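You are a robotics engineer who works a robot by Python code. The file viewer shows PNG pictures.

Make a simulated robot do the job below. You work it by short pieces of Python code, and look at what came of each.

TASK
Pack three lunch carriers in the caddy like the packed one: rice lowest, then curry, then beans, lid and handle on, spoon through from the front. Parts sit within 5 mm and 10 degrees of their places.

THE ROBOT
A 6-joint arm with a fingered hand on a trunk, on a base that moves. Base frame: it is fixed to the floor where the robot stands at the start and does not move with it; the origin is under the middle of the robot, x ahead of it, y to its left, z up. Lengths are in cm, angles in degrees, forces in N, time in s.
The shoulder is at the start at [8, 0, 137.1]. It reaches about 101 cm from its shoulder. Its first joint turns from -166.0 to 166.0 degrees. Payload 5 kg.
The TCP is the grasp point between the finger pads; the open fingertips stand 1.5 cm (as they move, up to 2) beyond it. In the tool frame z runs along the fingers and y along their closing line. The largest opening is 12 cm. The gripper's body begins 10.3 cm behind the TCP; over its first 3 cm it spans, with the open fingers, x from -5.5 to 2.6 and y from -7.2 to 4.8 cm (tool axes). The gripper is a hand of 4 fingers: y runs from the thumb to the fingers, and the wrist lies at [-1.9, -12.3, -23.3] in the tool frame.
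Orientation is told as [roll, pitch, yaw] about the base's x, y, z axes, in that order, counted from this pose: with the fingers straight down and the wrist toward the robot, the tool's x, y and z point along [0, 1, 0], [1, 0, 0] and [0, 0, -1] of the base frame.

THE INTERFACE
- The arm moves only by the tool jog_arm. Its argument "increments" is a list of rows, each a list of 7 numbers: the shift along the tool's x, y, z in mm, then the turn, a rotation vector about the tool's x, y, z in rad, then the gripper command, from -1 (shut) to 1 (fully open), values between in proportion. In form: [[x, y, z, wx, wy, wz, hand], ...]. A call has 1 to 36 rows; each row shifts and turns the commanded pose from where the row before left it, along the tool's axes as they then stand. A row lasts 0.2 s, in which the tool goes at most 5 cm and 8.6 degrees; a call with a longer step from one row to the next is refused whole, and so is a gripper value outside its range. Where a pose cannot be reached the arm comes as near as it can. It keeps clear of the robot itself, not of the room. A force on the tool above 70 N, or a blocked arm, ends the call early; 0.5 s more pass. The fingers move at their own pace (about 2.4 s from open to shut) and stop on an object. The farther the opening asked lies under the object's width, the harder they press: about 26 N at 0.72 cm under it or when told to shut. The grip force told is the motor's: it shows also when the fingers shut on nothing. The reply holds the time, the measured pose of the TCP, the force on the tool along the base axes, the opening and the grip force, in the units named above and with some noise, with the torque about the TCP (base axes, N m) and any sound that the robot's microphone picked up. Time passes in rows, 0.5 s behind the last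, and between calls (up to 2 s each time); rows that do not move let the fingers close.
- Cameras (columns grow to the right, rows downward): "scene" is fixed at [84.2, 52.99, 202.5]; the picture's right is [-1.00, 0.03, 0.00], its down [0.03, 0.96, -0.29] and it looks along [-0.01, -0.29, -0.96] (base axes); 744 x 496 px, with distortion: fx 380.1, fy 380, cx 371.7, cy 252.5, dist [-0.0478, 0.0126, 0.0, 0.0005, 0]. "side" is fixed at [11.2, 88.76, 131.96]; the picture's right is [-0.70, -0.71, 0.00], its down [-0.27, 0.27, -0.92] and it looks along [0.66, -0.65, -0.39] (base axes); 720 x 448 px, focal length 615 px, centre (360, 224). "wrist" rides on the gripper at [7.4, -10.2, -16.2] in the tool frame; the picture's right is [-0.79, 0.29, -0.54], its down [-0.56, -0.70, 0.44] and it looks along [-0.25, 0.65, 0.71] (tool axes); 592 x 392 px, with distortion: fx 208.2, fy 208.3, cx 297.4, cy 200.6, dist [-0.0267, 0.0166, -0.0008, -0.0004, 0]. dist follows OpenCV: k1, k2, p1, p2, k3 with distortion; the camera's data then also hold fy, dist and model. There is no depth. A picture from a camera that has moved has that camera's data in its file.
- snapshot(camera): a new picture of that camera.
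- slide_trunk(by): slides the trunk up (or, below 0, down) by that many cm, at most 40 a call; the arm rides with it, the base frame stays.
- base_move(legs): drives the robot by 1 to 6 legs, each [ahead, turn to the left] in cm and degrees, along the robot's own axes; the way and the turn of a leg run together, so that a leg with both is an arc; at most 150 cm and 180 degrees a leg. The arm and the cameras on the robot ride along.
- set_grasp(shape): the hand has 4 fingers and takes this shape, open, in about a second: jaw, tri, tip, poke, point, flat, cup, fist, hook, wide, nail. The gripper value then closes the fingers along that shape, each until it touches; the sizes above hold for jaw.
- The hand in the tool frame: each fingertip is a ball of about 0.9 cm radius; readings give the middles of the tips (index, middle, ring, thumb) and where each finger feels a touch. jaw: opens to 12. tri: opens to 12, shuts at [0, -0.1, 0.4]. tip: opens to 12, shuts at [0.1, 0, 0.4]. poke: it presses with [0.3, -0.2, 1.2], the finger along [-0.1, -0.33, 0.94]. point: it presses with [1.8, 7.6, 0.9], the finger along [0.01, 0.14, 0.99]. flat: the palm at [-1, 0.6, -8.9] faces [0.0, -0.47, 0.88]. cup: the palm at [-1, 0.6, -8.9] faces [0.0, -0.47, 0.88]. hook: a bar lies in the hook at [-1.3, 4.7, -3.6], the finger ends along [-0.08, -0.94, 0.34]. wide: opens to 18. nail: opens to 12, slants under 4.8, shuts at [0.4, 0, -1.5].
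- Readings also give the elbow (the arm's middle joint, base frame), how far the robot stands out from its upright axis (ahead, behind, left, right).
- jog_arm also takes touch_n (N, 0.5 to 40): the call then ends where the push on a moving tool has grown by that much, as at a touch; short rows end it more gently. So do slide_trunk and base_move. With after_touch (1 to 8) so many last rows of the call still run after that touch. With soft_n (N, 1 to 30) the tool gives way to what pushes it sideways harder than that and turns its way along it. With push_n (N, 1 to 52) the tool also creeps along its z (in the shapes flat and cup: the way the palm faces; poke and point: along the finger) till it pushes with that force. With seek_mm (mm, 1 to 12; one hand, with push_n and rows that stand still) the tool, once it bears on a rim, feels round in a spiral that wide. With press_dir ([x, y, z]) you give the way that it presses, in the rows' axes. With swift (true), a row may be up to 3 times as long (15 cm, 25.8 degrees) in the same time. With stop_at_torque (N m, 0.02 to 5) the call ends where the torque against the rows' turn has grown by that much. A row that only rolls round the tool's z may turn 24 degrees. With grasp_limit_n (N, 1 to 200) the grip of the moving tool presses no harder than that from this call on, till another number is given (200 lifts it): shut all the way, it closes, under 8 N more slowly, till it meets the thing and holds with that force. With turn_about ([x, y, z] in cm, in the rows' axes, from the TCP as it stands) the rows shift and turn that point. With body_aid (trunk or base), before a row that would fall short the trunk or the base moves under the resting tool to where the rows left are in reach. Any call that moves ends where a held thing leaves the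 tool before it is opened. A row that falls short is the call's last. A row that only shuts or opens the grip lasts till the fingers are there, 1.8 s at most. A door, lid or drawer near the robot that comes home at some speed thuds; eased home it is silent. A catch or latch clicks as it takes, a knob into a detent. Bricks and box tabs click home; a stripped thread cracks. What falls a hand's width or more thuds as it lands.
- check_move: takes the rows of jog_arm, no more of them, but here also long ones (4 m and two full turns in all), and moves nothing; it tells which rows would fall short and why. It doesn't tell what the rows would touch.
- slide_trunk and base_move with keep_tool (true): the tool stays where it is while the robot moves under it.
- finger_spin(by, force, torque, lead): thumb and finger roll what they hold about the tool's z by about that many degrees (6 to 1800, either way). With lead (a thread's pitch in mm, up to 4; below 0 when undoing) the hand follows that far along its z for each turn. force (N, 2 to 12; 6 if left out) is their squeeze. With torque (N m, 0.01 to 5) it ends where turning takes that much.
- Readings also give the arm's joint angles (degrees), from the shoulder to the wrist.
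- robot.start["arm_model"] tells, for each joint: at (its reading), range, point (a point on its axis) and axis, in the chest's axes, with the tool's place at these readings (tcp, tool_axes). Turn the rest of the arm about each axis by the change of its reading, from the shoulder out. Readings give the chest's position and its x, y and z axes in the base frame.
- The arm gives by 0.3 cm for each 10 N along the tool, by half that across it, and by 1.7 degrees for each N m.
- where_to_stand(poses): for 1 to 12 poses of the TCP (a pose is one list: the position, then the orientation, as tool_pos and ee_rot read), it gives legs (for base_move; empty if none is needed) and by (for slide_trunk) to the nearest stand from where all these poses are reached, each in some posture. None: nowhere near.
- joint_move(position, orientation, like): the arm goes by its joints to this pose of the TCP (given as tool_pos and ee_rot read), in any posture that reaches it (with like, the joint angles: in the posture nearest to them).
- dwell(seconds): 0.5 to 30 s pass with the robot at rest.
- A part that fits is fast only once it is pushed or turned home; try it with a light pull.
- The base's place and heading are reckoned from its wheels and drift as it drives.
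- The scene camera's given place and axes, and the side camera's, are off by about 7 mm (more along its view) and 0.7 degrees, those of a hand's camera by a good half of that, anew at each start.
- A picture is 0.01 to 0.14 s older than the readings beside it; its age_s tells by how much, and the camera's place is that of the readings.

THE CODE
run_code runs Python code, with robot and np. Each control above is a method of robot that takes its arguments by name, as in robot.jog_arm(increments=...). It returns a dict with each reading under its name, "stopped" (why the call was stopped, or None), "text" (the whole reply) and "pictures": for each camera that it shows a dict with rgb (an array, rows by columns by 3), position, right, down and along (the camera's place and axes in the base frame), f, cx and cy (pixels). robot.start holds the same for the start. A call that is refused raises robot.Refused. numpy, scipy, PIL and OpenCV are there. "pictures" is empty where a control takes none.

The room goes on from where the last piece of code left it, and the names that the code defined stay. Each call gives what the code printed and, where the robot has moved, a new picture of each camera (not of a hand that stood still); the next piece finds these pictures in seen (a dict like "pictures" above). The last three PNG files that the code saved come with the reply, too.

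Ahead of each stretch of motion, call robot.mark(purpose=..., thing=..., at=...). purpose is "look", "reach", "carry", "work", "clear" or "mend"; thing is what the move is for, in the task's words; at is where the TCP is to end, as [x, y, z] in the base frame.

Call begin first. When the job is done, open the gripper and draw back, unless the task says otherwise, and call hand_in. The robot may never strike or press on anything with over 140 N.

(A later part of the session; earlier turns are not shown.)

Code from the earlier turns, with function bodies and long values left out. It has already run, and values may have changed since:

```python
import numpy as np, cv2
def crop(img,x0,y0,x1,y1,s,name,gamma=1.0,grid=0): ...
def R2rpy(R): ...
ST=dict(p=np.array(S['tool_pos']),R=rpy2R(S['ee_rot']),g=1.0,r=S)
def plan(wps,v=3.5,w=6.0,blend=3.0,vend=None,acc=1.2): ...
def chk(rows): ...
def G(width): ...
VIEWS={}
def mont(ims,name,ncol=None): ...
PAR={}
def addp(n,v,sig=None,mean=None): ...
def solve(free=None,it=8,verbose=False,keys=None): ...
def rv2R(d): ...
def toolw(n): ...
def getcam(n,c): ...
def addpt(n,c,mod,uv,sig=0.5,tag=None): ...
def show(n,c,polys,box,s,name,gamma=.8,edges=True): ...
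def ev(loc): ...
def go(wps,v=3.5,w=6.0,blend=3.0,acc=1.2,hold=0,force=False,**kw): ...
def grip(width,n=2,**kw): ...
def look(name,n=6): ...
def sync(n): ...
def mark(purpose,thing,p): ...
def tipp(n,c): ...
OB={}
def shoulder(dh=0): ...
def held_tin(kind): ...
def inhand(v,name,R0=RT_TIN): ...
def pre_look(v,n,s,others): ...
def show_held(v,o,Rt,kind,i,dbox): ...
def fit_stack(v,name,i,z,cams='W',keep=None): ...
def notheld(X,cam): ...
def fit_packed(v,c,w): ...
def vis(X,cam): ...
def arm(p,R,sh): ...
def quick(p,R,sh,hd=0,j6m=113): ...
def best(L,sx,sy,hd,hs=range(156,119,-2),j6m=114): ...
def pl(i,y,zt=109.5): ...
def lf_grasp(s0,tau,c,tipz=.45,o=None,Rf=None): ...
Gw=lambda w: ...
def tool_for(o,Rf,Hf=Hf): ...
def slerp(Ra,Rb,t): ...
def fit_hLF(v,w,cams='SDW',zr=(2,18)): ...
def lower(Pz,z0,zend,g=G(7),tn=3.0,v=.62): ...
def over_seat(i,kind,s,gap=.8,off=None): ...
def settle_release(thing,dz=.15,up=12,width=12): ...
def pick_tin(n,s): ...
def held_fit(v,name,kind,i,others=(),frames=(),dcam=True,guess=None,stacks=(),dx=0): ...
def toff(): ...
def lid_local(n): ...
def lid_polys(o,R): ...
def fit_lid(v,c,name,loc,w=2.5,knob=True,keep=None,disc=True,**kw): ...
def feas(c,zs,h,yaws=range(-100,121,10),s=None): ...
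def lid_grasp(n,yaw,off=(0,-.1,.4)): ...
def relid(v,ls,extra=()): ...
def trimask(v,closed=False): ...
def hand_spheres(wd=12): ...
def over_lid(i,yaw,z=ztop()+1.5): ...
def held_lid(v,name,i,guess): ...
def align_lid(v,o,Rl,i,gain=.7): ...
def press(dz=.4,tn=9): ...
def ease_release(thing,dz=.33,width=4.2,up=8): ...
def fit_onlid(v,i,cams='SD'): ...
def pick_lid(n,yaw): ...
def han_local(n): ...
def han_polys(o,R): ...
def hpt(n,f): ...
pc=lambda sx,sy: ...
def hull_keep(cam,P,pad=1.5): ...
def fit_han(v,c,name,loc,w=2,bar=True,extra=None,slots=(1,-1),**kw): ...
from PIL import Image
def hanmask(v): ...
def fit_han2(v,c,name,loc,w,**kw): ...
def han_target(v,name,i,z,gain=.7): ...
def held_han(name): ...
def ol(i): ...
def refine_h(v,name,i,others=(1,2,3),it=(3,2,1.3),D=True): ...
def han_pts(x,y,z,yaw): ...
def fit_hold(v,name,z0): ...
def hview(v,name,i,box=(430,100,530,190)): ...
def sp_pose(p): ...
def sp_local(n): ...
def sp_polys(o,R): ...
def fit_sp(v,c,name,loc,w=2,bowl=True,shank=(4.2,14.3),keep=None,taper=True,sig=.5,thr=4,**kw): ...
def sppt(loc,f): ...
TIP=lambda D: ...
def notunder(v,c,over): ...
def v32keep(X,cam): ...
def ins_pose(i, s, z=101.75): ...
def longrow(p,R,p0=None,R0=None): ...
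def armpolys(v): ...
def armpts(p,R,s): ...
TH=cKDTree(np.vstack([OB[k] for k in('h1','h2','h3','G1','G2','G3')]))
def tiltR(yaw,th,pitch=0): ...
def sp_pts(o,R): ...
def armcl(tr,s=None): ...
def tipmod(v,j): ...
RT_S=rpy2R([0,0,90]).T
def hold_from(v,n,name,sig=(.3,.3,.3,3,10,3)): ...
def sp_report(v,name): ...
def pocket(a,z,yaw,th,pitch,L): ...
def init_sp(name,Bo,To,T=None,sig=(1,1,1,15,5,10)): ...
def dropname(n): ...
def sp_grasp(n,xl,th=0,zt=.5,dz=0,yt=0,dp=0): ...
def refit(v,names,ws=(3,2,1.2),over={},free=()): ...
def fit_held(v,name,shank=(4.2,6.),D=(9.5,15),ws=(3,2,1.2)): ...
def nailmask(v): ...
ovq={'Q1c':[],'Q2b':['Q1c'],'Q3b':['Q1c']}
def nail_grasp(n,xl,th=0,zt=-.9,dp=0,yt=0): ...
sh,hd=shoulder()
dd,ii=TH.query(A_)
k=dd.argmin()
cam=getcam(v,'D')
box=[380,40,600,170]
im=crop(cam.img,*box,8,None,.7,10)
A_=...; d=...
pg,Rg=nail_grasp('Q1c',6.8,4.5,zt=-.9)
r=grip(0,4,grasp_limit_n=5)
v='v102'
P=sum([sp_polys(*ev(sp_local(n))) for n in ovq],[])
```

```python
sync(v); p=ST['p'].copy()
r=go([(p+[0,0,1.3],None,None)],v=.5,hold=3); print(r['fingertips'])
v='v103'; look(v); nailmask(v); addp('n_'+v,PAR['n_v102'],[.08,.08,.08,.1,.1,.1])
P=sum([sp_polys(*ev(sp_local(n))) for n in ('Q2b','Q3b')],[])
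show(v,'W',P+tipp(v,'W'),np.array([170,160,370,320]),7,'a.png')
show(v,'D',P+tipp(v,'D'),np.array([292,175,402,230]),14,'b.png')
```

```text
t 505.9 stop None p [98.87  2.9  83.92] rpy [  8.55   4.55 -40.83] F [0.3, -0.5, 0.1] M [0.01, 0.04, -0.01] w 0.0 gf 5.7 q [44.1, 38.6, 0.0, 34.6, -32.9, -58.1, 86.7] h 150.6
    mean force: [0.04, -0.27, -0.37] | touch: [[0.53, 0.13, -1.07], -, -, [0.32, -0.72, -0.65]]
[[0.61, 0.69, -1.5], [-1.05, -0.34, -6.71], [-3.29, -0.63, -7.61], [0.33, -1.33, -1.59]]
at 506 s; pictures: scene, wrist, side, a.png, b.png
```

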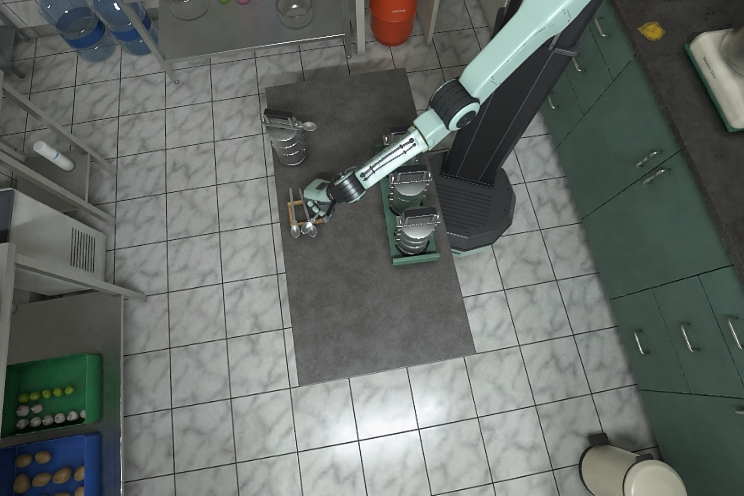

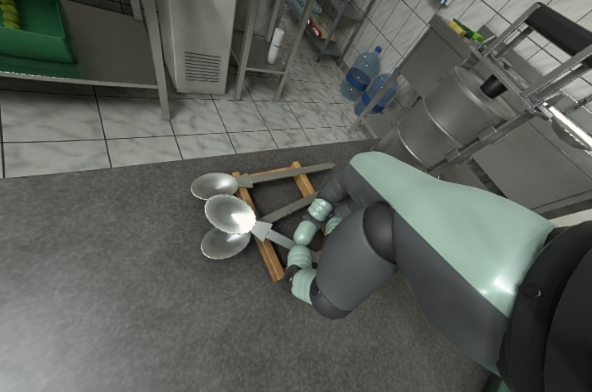

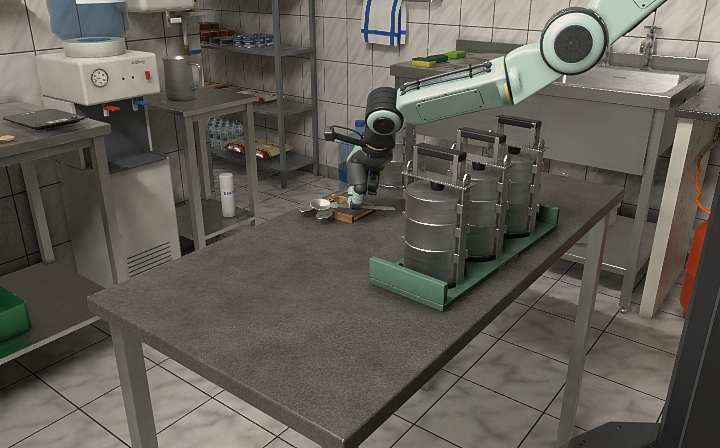

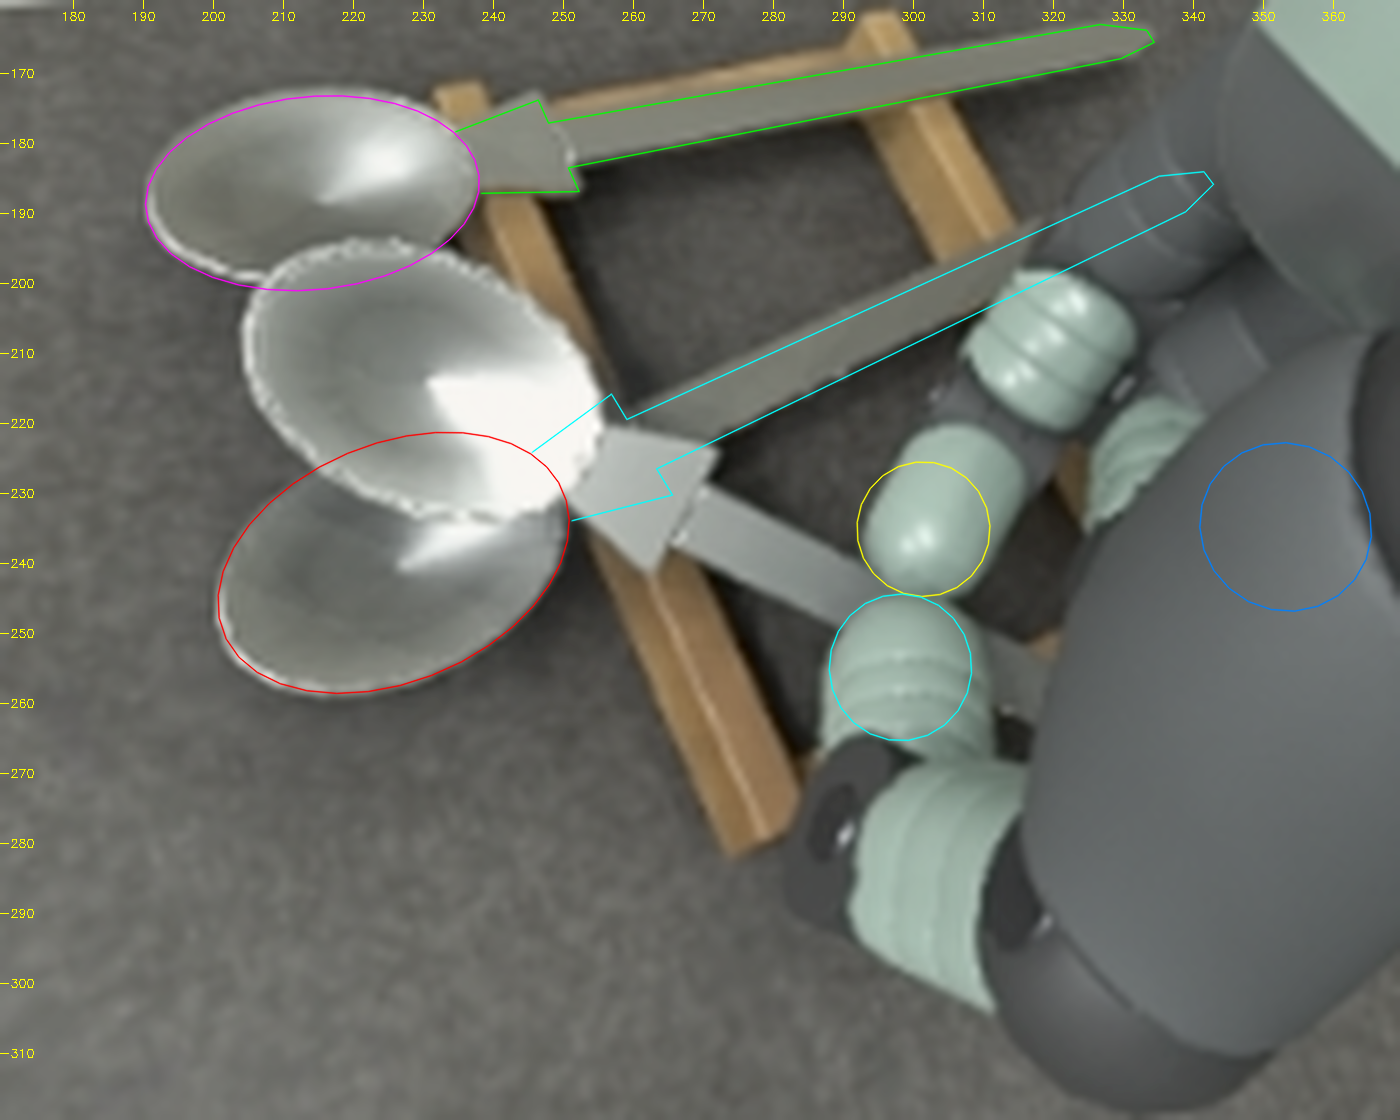

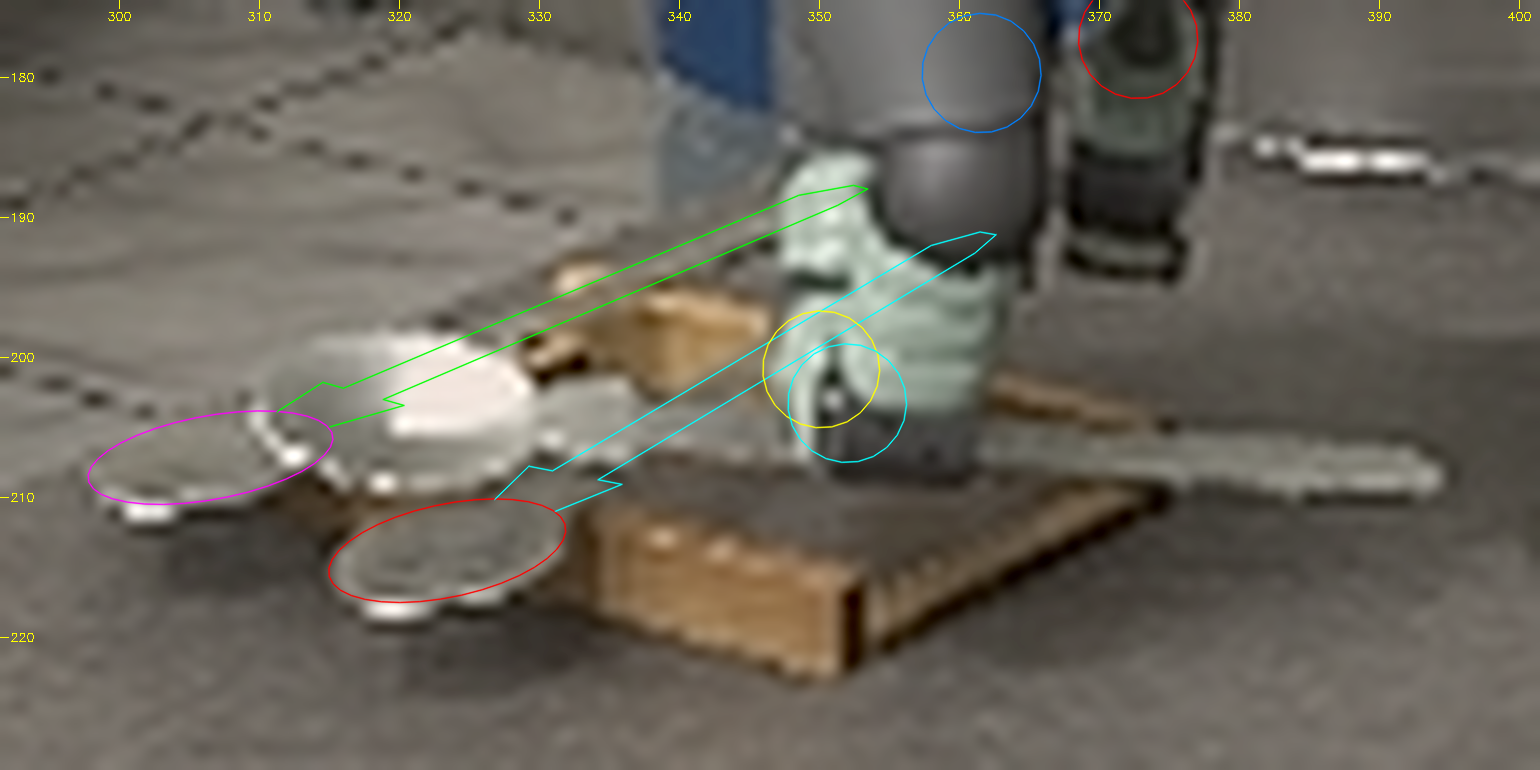

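```python
def nailmask2(v):
    m=np.zeros((392,592),np.uint8)
    P=[(290,232),(298,217),(304,204),(322,180),(348,148),(592,148),(592,392),(440,392),(402,282),(350,322),(322,320),(280,298),(280,272),(285,252),(290,244)]
    cv2.fillPoly(m,[np.array(P,np.int32)],1); VIEWS[v]['mask']=m
v='v103'; nailmask2(v); refit(v,['Q3b'],over={'Q3b':['Q1c']})
addp('hS1',[7.2,-.9,-.8,-28,0,-4],[.4,.5,.2,15,2,4]); loc=inhand(v,'hS1',RT_S)
addpt(v,'W',sppt(loc,lambda D:[D[3],-D[4],D[7]]),(262.7,241.3),.6,tag='sb'); addpt(v,'W',sppt(loc,lambda D:[D[3],D[4],D[7]]),(272.3,224),.6,tag='sa'); addpt(v,'D',sppt(loc,TIP),(394.3,208.3),.7,tag='tip'); addpt(v,'W',sppt(loc,lambda D:[0,0,D[2]]),(230.5,213.5),1.5,tag='c')
solve(['hS1'],it=4); o,R=fit_held(v,'hS1',shank=(4,5.8))
show(v,'W',sp_polys(o,R),np.array([190,180,350,290]),8,'a.png')
def held_target(v,name,bowl,heading,pitch,roll=None):
    """tool pose that puts the held spoon's bowl centre at bowl with this heading and pitch; roll None keeps the hand's tilt th"""
    h=PAR[name]; Rl=rv2R(h[3:])@RT_S; Rs=sp_pose(np.r_[0,0,0,roll,pitch,heading])[1]; Rt=Rs@Rl.T; return np.array(bowl,float)-Rt@h[:3],Rt
for roll in (30,26,22):
    pt,Rt=held_target(v,'hS1',[97.85,8.2,84.3],-75,1.2,roll); A_,d,j6=armpts(pt,Rt,sh); print(roll,pt,R2rpy(Rt),f'd {d:.1f} cl {TH.query(A_)[0].min():.1f}')
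```

```text
[ 0.1   0.32 -0.08 -0.03 -0.03 -0.08] [98.97  3.22 83.84] []
hS1 [  7.08  -0.9   -0.58 -34.98  -0.62  -5.37] [0.01 0.05 0.08 4.06 0.57 0.28] 
  bowl [102.92   8.95  85.53] tip [93.29 -4.04 83.62] heading -126.54 pitch(down) 6.72 roll 30.9
30 [99.9   1.42 83.28] [ 2.95  5.18 10.23] d 73.0 cl 3.2
26 [99.84  1.4  83.27] [ 2.61  9.16 10.27] d 74.0 cl 5.0
22 [99.78  1.39 83.26] [ 2.28 13.15 10.29] d 75.0 cl 8.2
at 506 s; pictures: a.png
```

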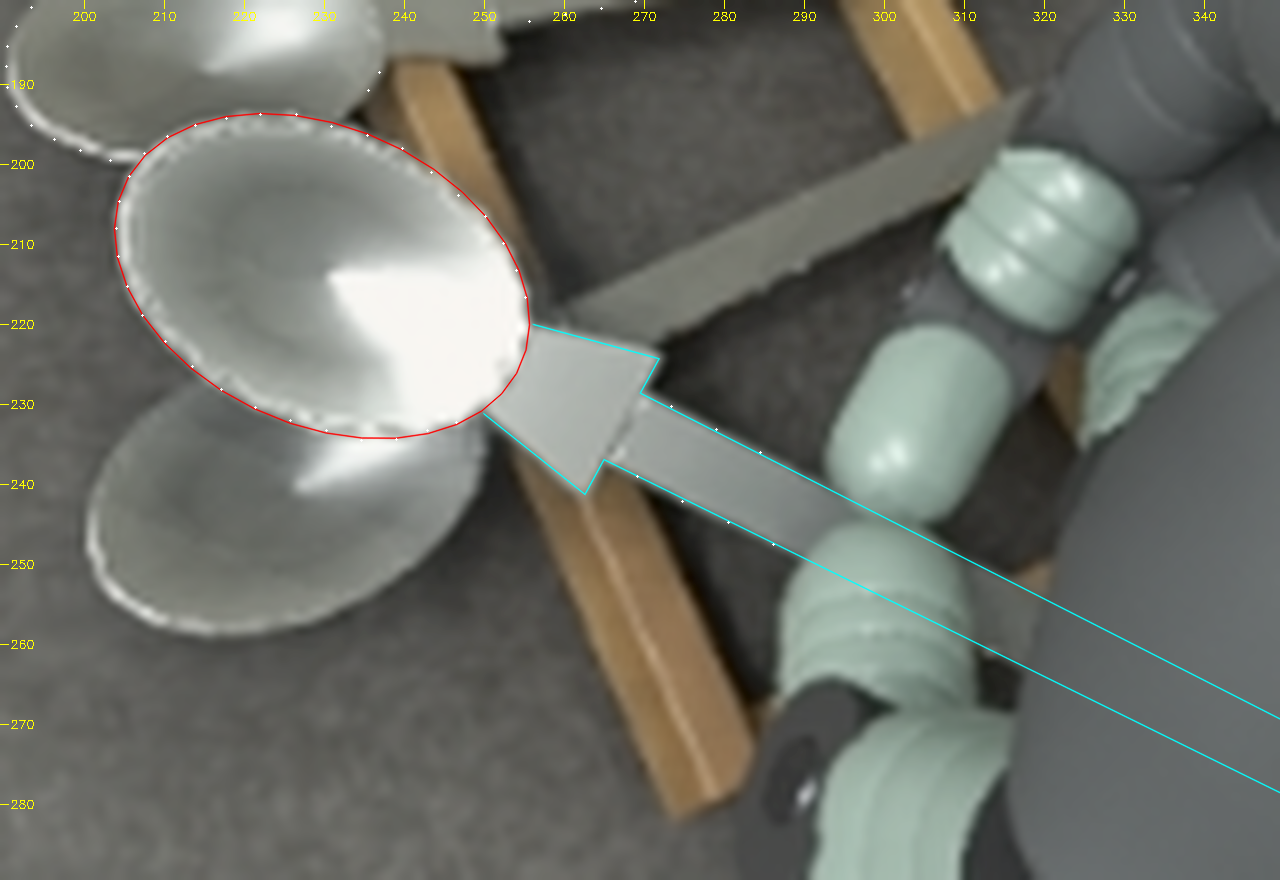

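```python
from PIL import Image
for k in ['scene','side','wrist']:
    im=robot.snapshot(camera=k)['pictures'][k]['rgb']
    Image.fromarray(im).resize((im.shape[1]*2,im.shape[0]*2),Image.LANCZOS).save(f'cur_{k}.png')
```

```text
at 506 s; pictures: cur_scene.png, cur_side.png, cur_wrist.png
```

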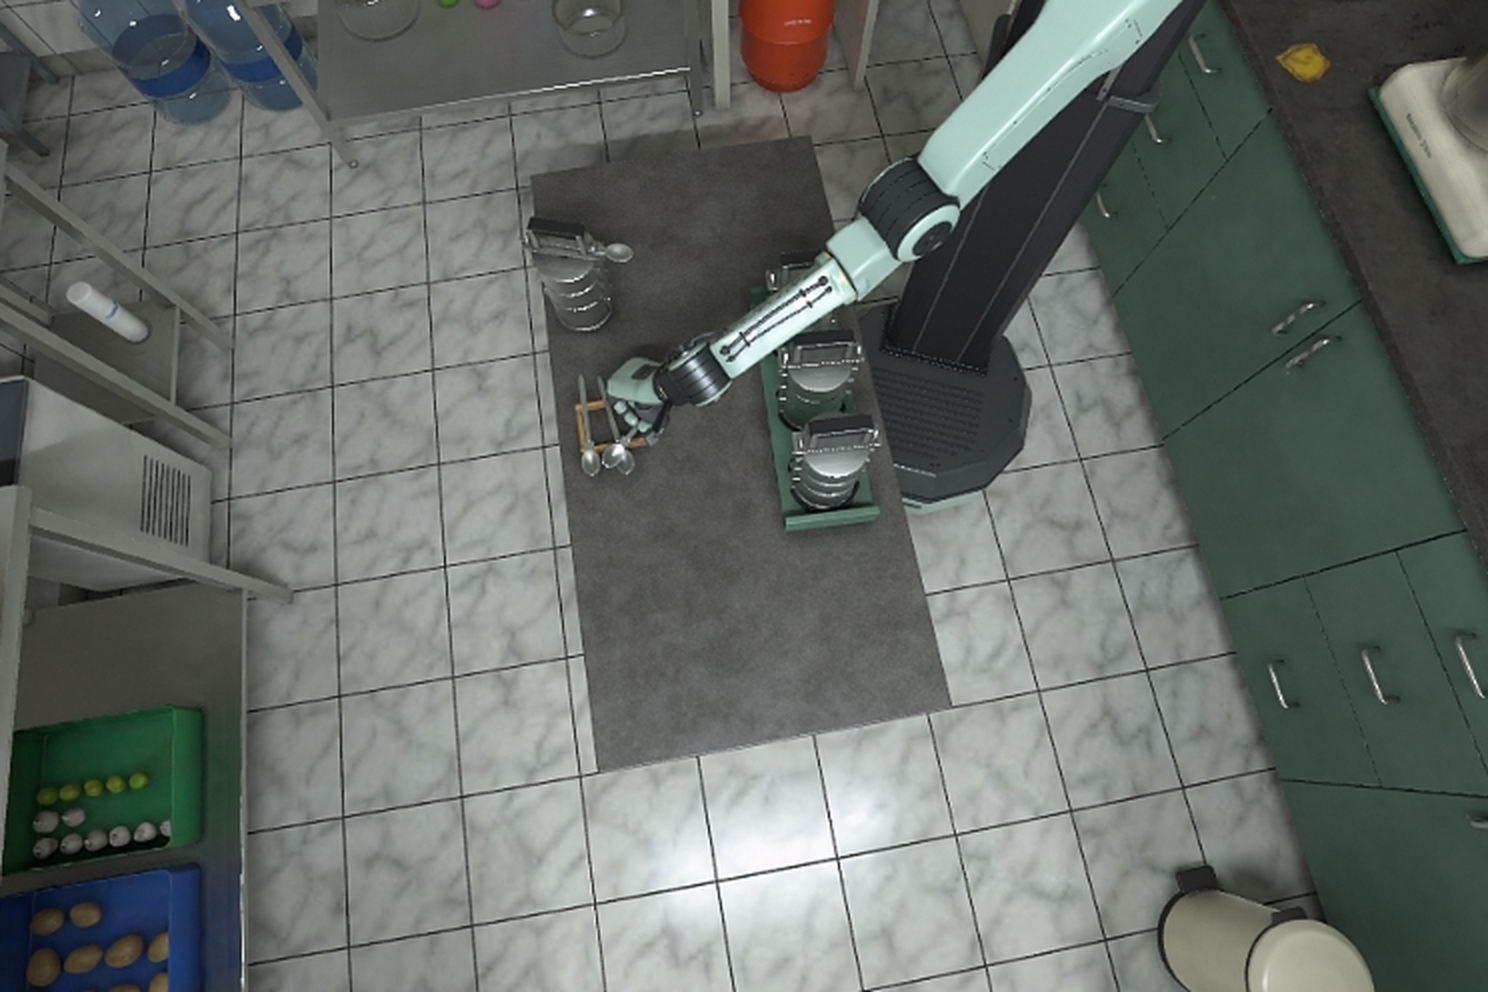

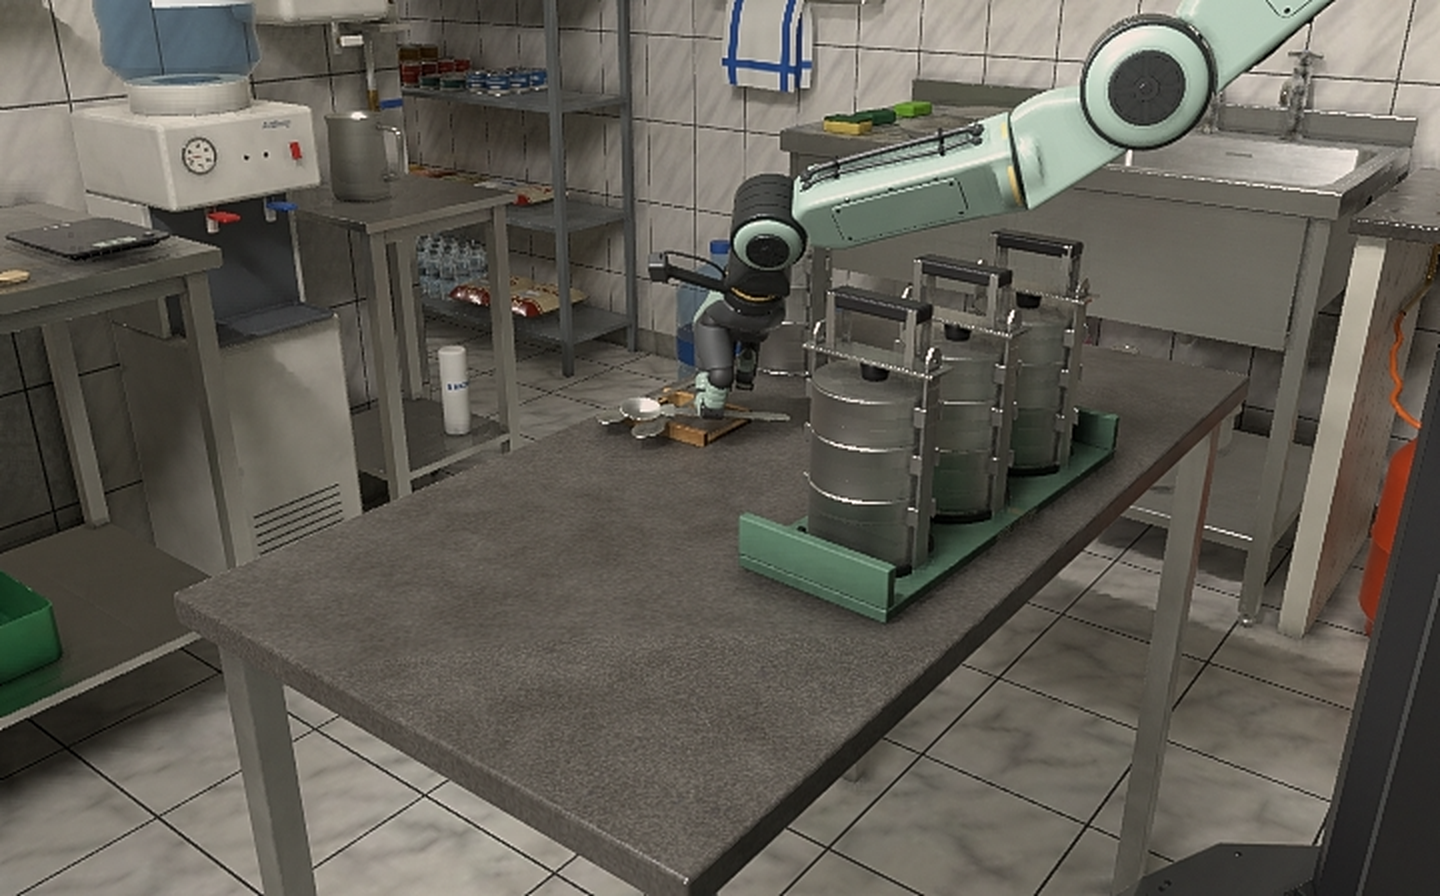

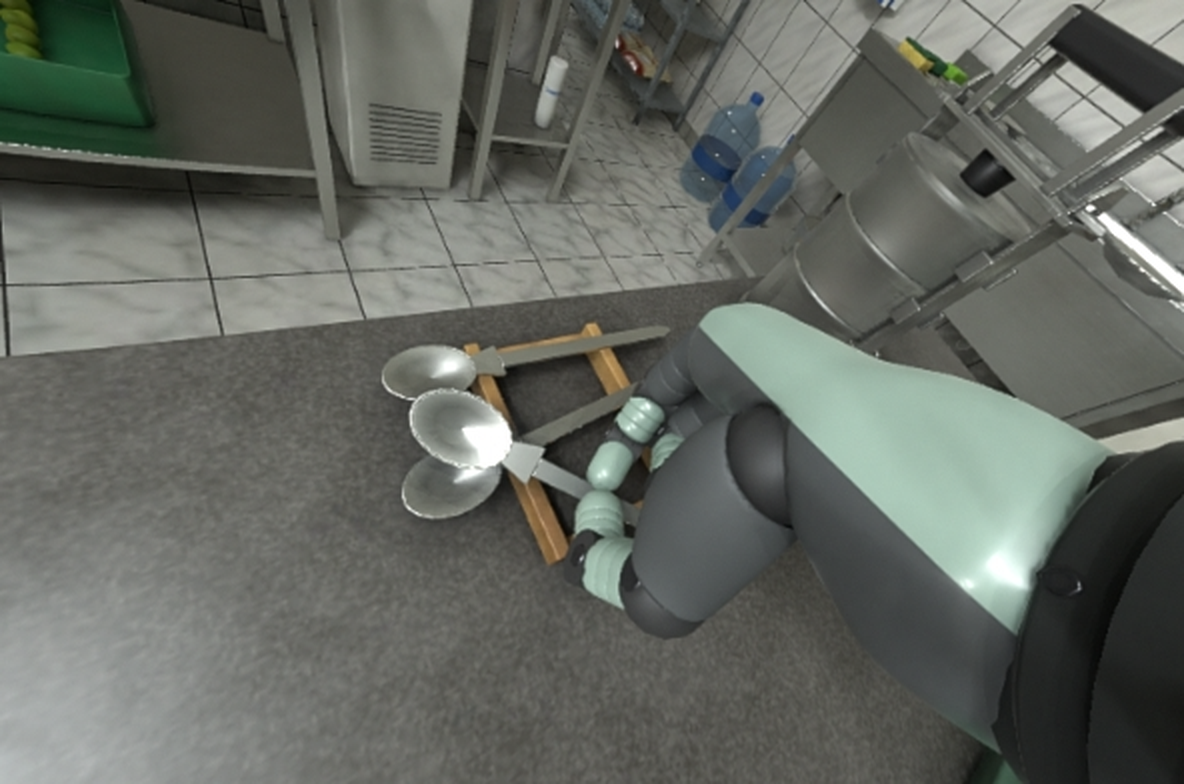

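```python
sync('v103'); sh,hd=shoulder(); print(ST['p'],R2rpy(ST['R']),sh,hd)
from scipy.spatial import cKDTree
def heldpts(p,R,name):
    h=PAR[name]; return sp_pts(p+R@h[:3],R@rv2R(h[3:])@RT_S)
def railpts():
    P=[]
    for (x0,y0,k,x1) in [(97,5.22,.125,108.8),(98.15,-2.62,.142,109.9)]:
        for x in np.arange(x0,x1,.2):
            for d in(-.42,-.2,0,.2,.42): P.append([x,y0+k*(x-x0)+d,83.6])
    return np.array(P)
RP=railpts(); TR=cKDTree(RP)
T2=cKDTree(sp_pts(*sp_pose(PAR['Q2b'])))
pT,RT=held_target('v103','hS1',[97.85,8.2,84.3],-75,1.2,30); print(pT,R2rpy(RT))
p1,R1=held_target('v103','hS1',[102.6,8.9,86.0],-124,2.0,30); print(p1,R2rpy(R1))
wps=[(p1,R1,None),(pT+[0,0,1.2],RT,None),(pT+[0,0,.5],RT,None)]
rows,tr=plan(wps,1.5,4.,1.0,acc=.6); print(len(rows),chk(rows)); armcl(tr)
for p,R in tr[::2]:
    X=heldpts(p,R,'hS1'); print(p,R2rpy(R),'rail %.2f sp2 %.2f zmin %.2f'%(TR.query(X)[0].min(),T2.query(X)[0].min(),X[:,2].min()))
```

```text
[98.97  3.22 83.84] [  8.55   4.5  -40.91] [ 34.94 -23.08 150.6 ] 72.76954398475183
[99.9   1.42 83.28] [ 2.95  5.18 10.23]
[98.83  2.92 84.88] [  3.75   5.24 -38.7 ]
17 every row is in reach
   arm over handles 2.3 (row 0) d 72.1..74.1 j6 60
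[98.95  3.17 84.02] [  7.71   4.62 -40.52] rail 1.26 sp2 1.17 zmin 83.85
[98.88  2.85 84.86] [  3.74   5.22 -36.54] rail 1.84 sp2 1.63 zmin 85.22
[99.05  2.62 84.8 ] [  3.59   5.17 -28.78] rail 1.76 sp2 1.43 zmin 85.14
[99.22  2.38 84.74] [  3.47   5.14 -21.01] rail 1.68 sp2 1.25 zmin 85.06
[99.39  2.14 84.67] [  3.34   5.12 -13.24] rail 1.59 sp2 1.22 zmin 84.98
[99.56  1.9  84.61] [ 3.2   5.12 -5.47] rail 1.54 sp2 1.28 zmin 84.90
[99.72  1.66 84.55] [3.07 5.14 2.3 ] rail 1.47 sp2 1.64 zmin 84.82
[99.87  1.46 84.41] [2.97 5.17 8.85] rail 1.38 sp2 1.94 zmin 84.67
[99.9   1.42 83.78] [ 2.95  5.18 10.23] rail 0.76 sp2 1.71 zmin 84.04
at 506 s; pictures: scene, wrist, side
```

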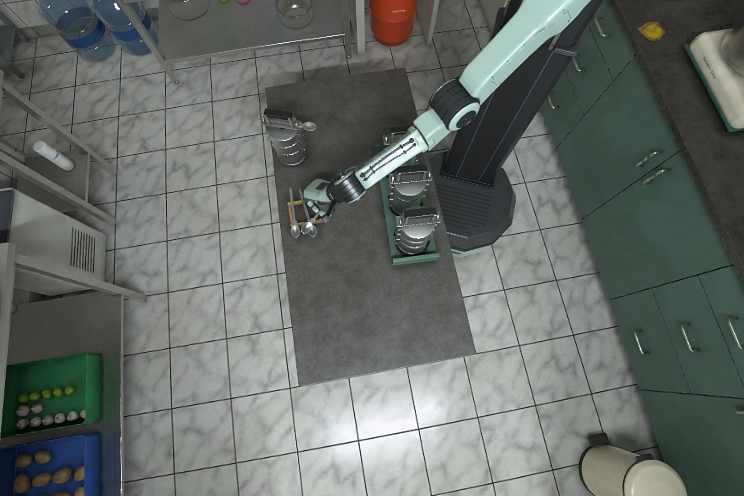

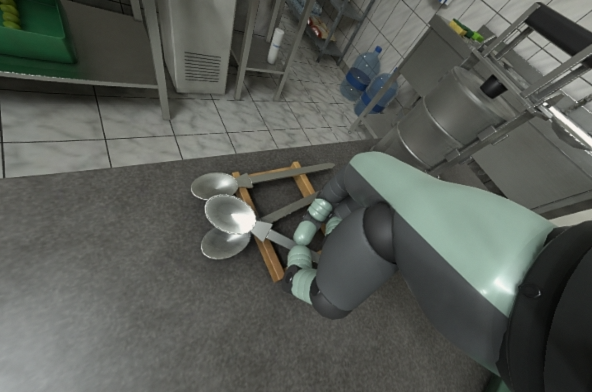

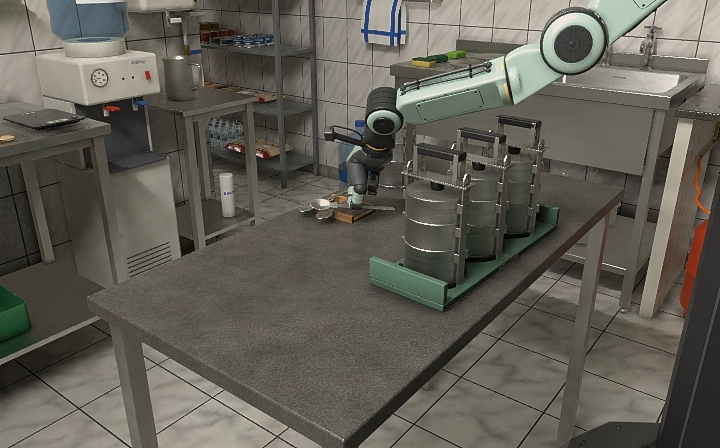

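```python
mark('mend','spoon 1',pT)
r=go(wps,1.5,4.,1.0,acc=.6,touch_n=2.5)
look('v104'); addp('n_v104',PAR['n_v103'].copy(),[.1]*6)
print(toolw('v104')[0])
o,R=sp_report('v104','hS1')
polys=sp_polys(o,R)+sp_polys(*sp_pose(PAR['Q2b']))+sp_polys(*sp_pose(PAR['Q3b']))
a=show('v104','W',polys,np.array([150,110,400,320]),4,None,edges=False)
b=crop(getcam('v104','W').rgb,150,110,400,320,4,None,.8) if hasattr(getcam('v104','W'),'rgb') else a
mont([a,b],'m1.png')
```

```text
t 509.7 stop None p [99.87  1.28 83.8 ] rpy [ 2.96  5.18 10.29] F [0.9, 0.3, 0.4] M [0.0, 0.01, 0.03] w 0.0 gf 4.7 q [53.6, 34.7, 0.0, 42.7, -3.2, -45.6, 11.5] h 150.6
    touch: [[0.52, 0.07, -1.02], -, -, [0.46, -0.72, -0.62]]
[99.94  1.47 83.73]
hS1 [  7.08  -0.9   -0.58 -34.98  -0.62  -5.37] [0.01 0.05 0.08 4.06 0.57 0.28] 
  bowl [97.89  8.25 84.75] tip [102.11  -7.47  84.41] heading -74.97 pitch(down) 1.20 roll 30.0
at 510 s; pictures: scene, wrist, side
```

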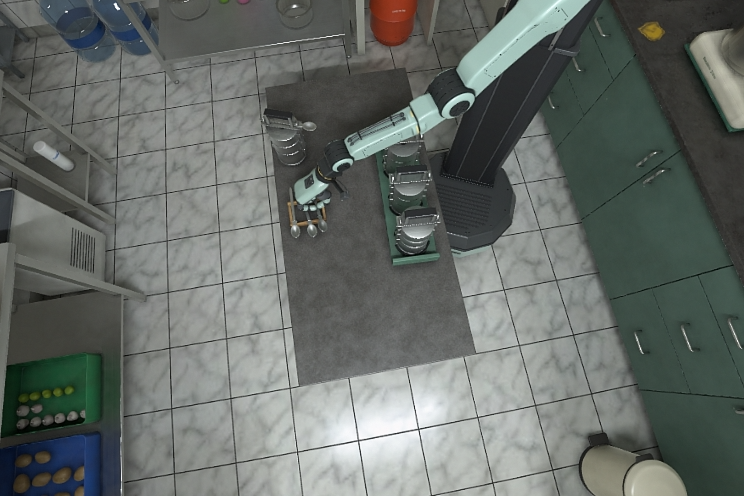

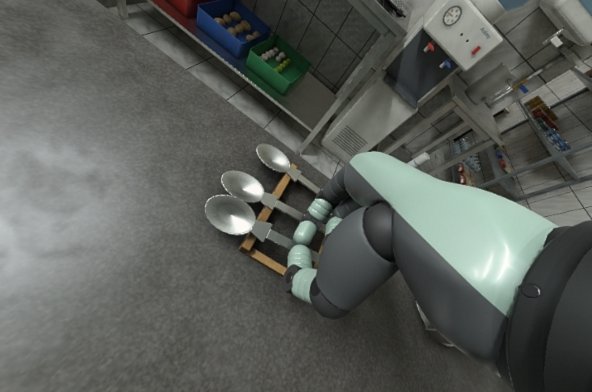

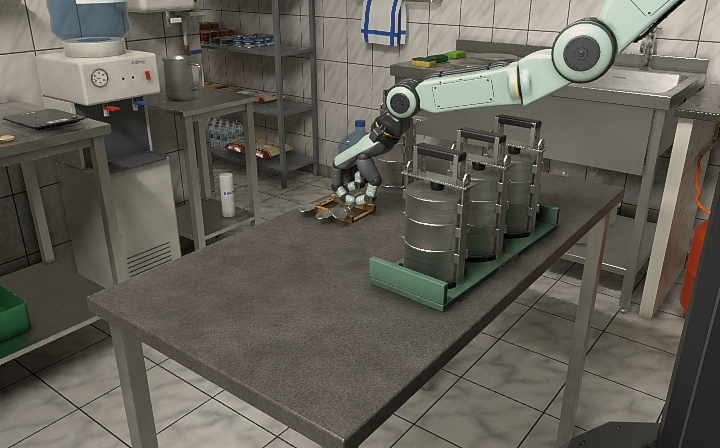

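```python
print([k for k in vars(getcam('v104','W'))])
cw=getcam('v104','W')
a=show('v104','W',polys,np.array([180,120,380,310]),5,None,edges=False)
b=show('v104','W',[],np.array([180,120,380,310]),5,None,edges=False)
mont([a[:,:990],b[:,:990]],'m1.png')
a=show('v104','D',[],np.array([290,160,400,235]),12,'m2.png',edges=False)
```

```text
['C', 'R', 'fx', 'fy', 'cx', 'cy', 'd', 'img']
at 510 s; pictures: m1.png, m2.png
```

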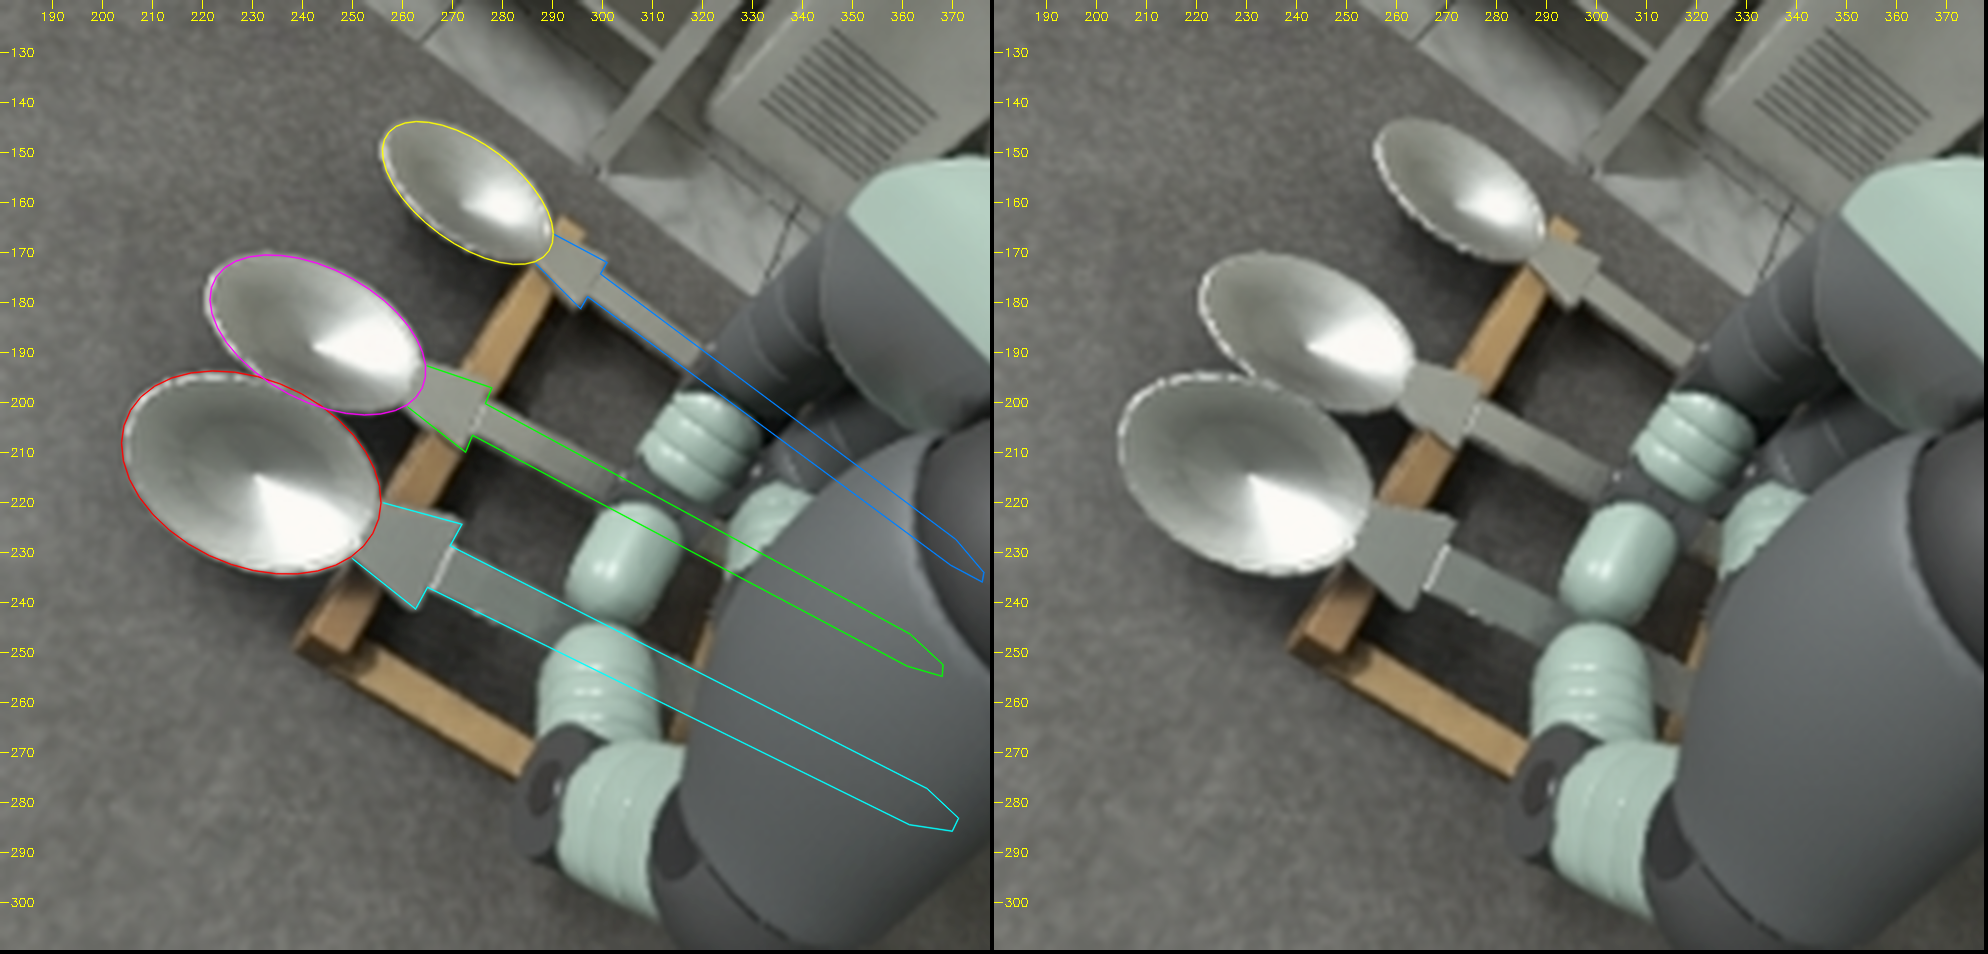

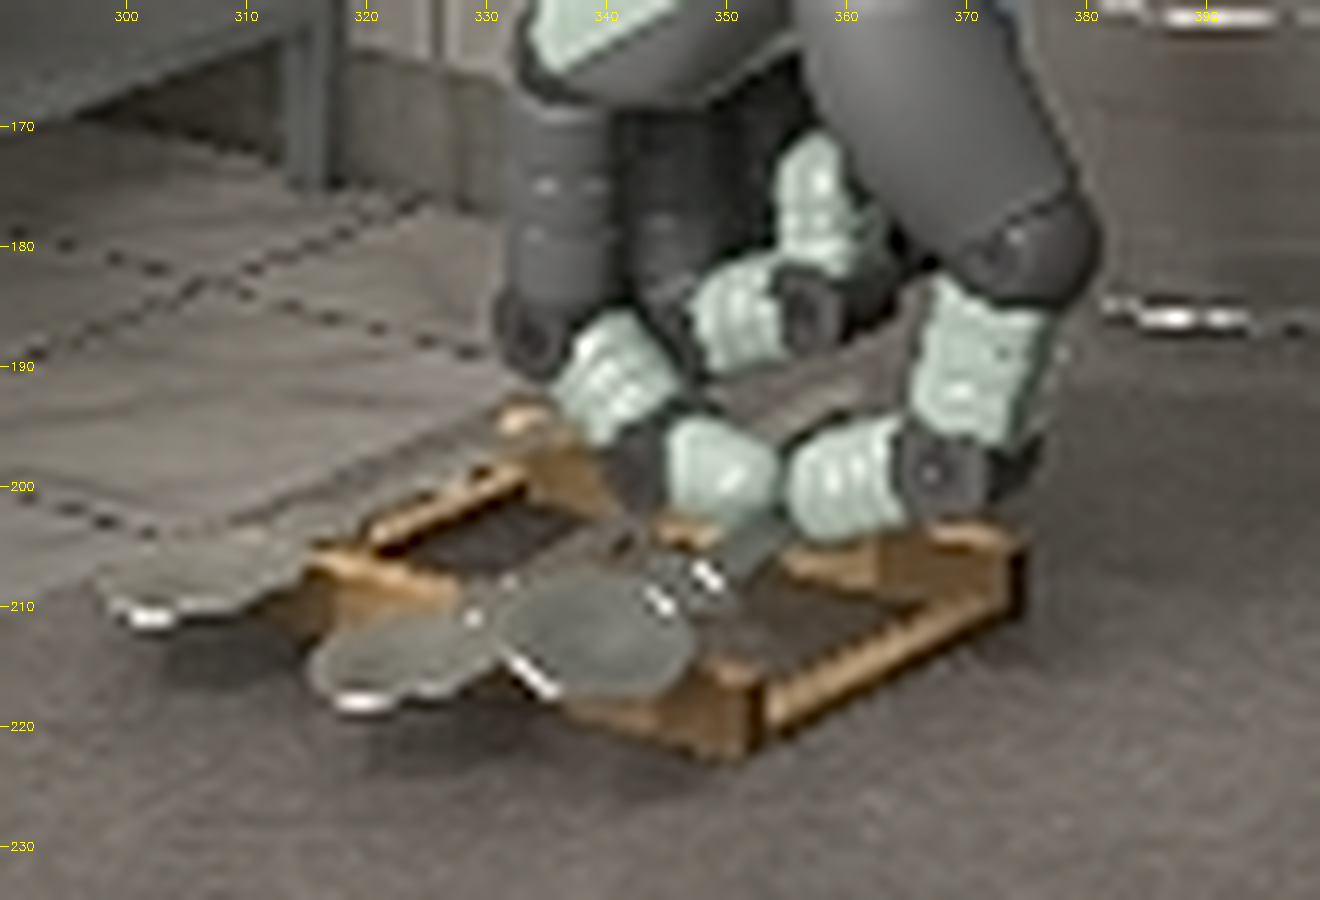

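```python
refit('v104',['Q2b','Q3b'],over={},free=()) if False else None
sync('v104'); p0=ST['p'].copy()
r=go([(p0+[0,0,-.55],None,None)],.25,4.,acc=.3,touch_n=1.5)
print(r['text'])
look('v105'); addp('n_v105',PAR['n_v104'].copy(),[.1]*6); o,R=sp_report('v105','hS1')
polys=sp_polys(o,R)+sp_polys(*sp_pose(PAR['Q2b']))+sp_polys(*sp_pose(PAR['Q3b']))
a=show('v105','W',polys,np.array([180,120,380,310]),5,None,edges=False)
b=show('v105','D',[],np.array([290,160,400,235]),9,None,edges=False)
mont([a[:,:990],b[:,:990]],'m1.png')
```

```text
t 510.7 stop None p [99.89  1.34 83.19] rpy [ 2.96  5.18 10.25] F [0.2, 0.0, -0.8] M [-0.04, 0.02, -0.01] w 0.0 gf 5.1 q [53.5, 35.4, 0.0, 40.2, -3.4, -43.9, 11.9] h 150.6
    touch: [[0.5, 0.12, -1.12], -, -, [0.47, -0.73, -0.59]]
time: 510.7
tool_pos: [99.74, -0.56, 83.13]
ee_rot: [3.0, 5.2, 8.7]
ft_force: [0.2, 0.0, -0.8]
moment: [-0.04, 0.02, -0.01]
gripper_width: 0.0
gripper_force: 5.1
shape: nail
fingertips: [[0.61, 0.69, -1.5], [-1.05, -0.34, -6.71], [-3.29, -0.63, -7.61], [0.33, -1.33, -1.59]]
touch: [[0.5, 0.12, -1.12], -, -, [0.47, -0.73, -0.59]]
joint angles: [53.5, 35.4, 0.0, 40.2, -3.4, -43.9, 11.9]
elbow: [59.45, -15.03, 119.48]
joints allow a turn about the tool's z of: [30.0, -30.0]
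trunk travel left (down, up): [-78.4, 5.6]
robot x, y, heading: [31.78, -30.31, 71.1]
stands out: [55.0, 29.6, 33.8, 62.1]
chest position: [31.66, -30.58, 150.6]
chest axes: [[0.323, 0.9464, -0.0001], [-0.9464, 0.323, 0.0002], [0.0002, 0.0, 1.0]]
hS1 [  7.08  -0.9   -0.58 -34.98  -0.62  -5.37] [0.01 0.05 0.08 4.06 0.57 0.28] 
  bowl [97.89  8.31 84.13] tip [102.08  -7.41  83.79] heading -75.07 pitch(down) 1.20 roll 30.0
at 511 s; pictures: scene, wrist, side, m1.png
```

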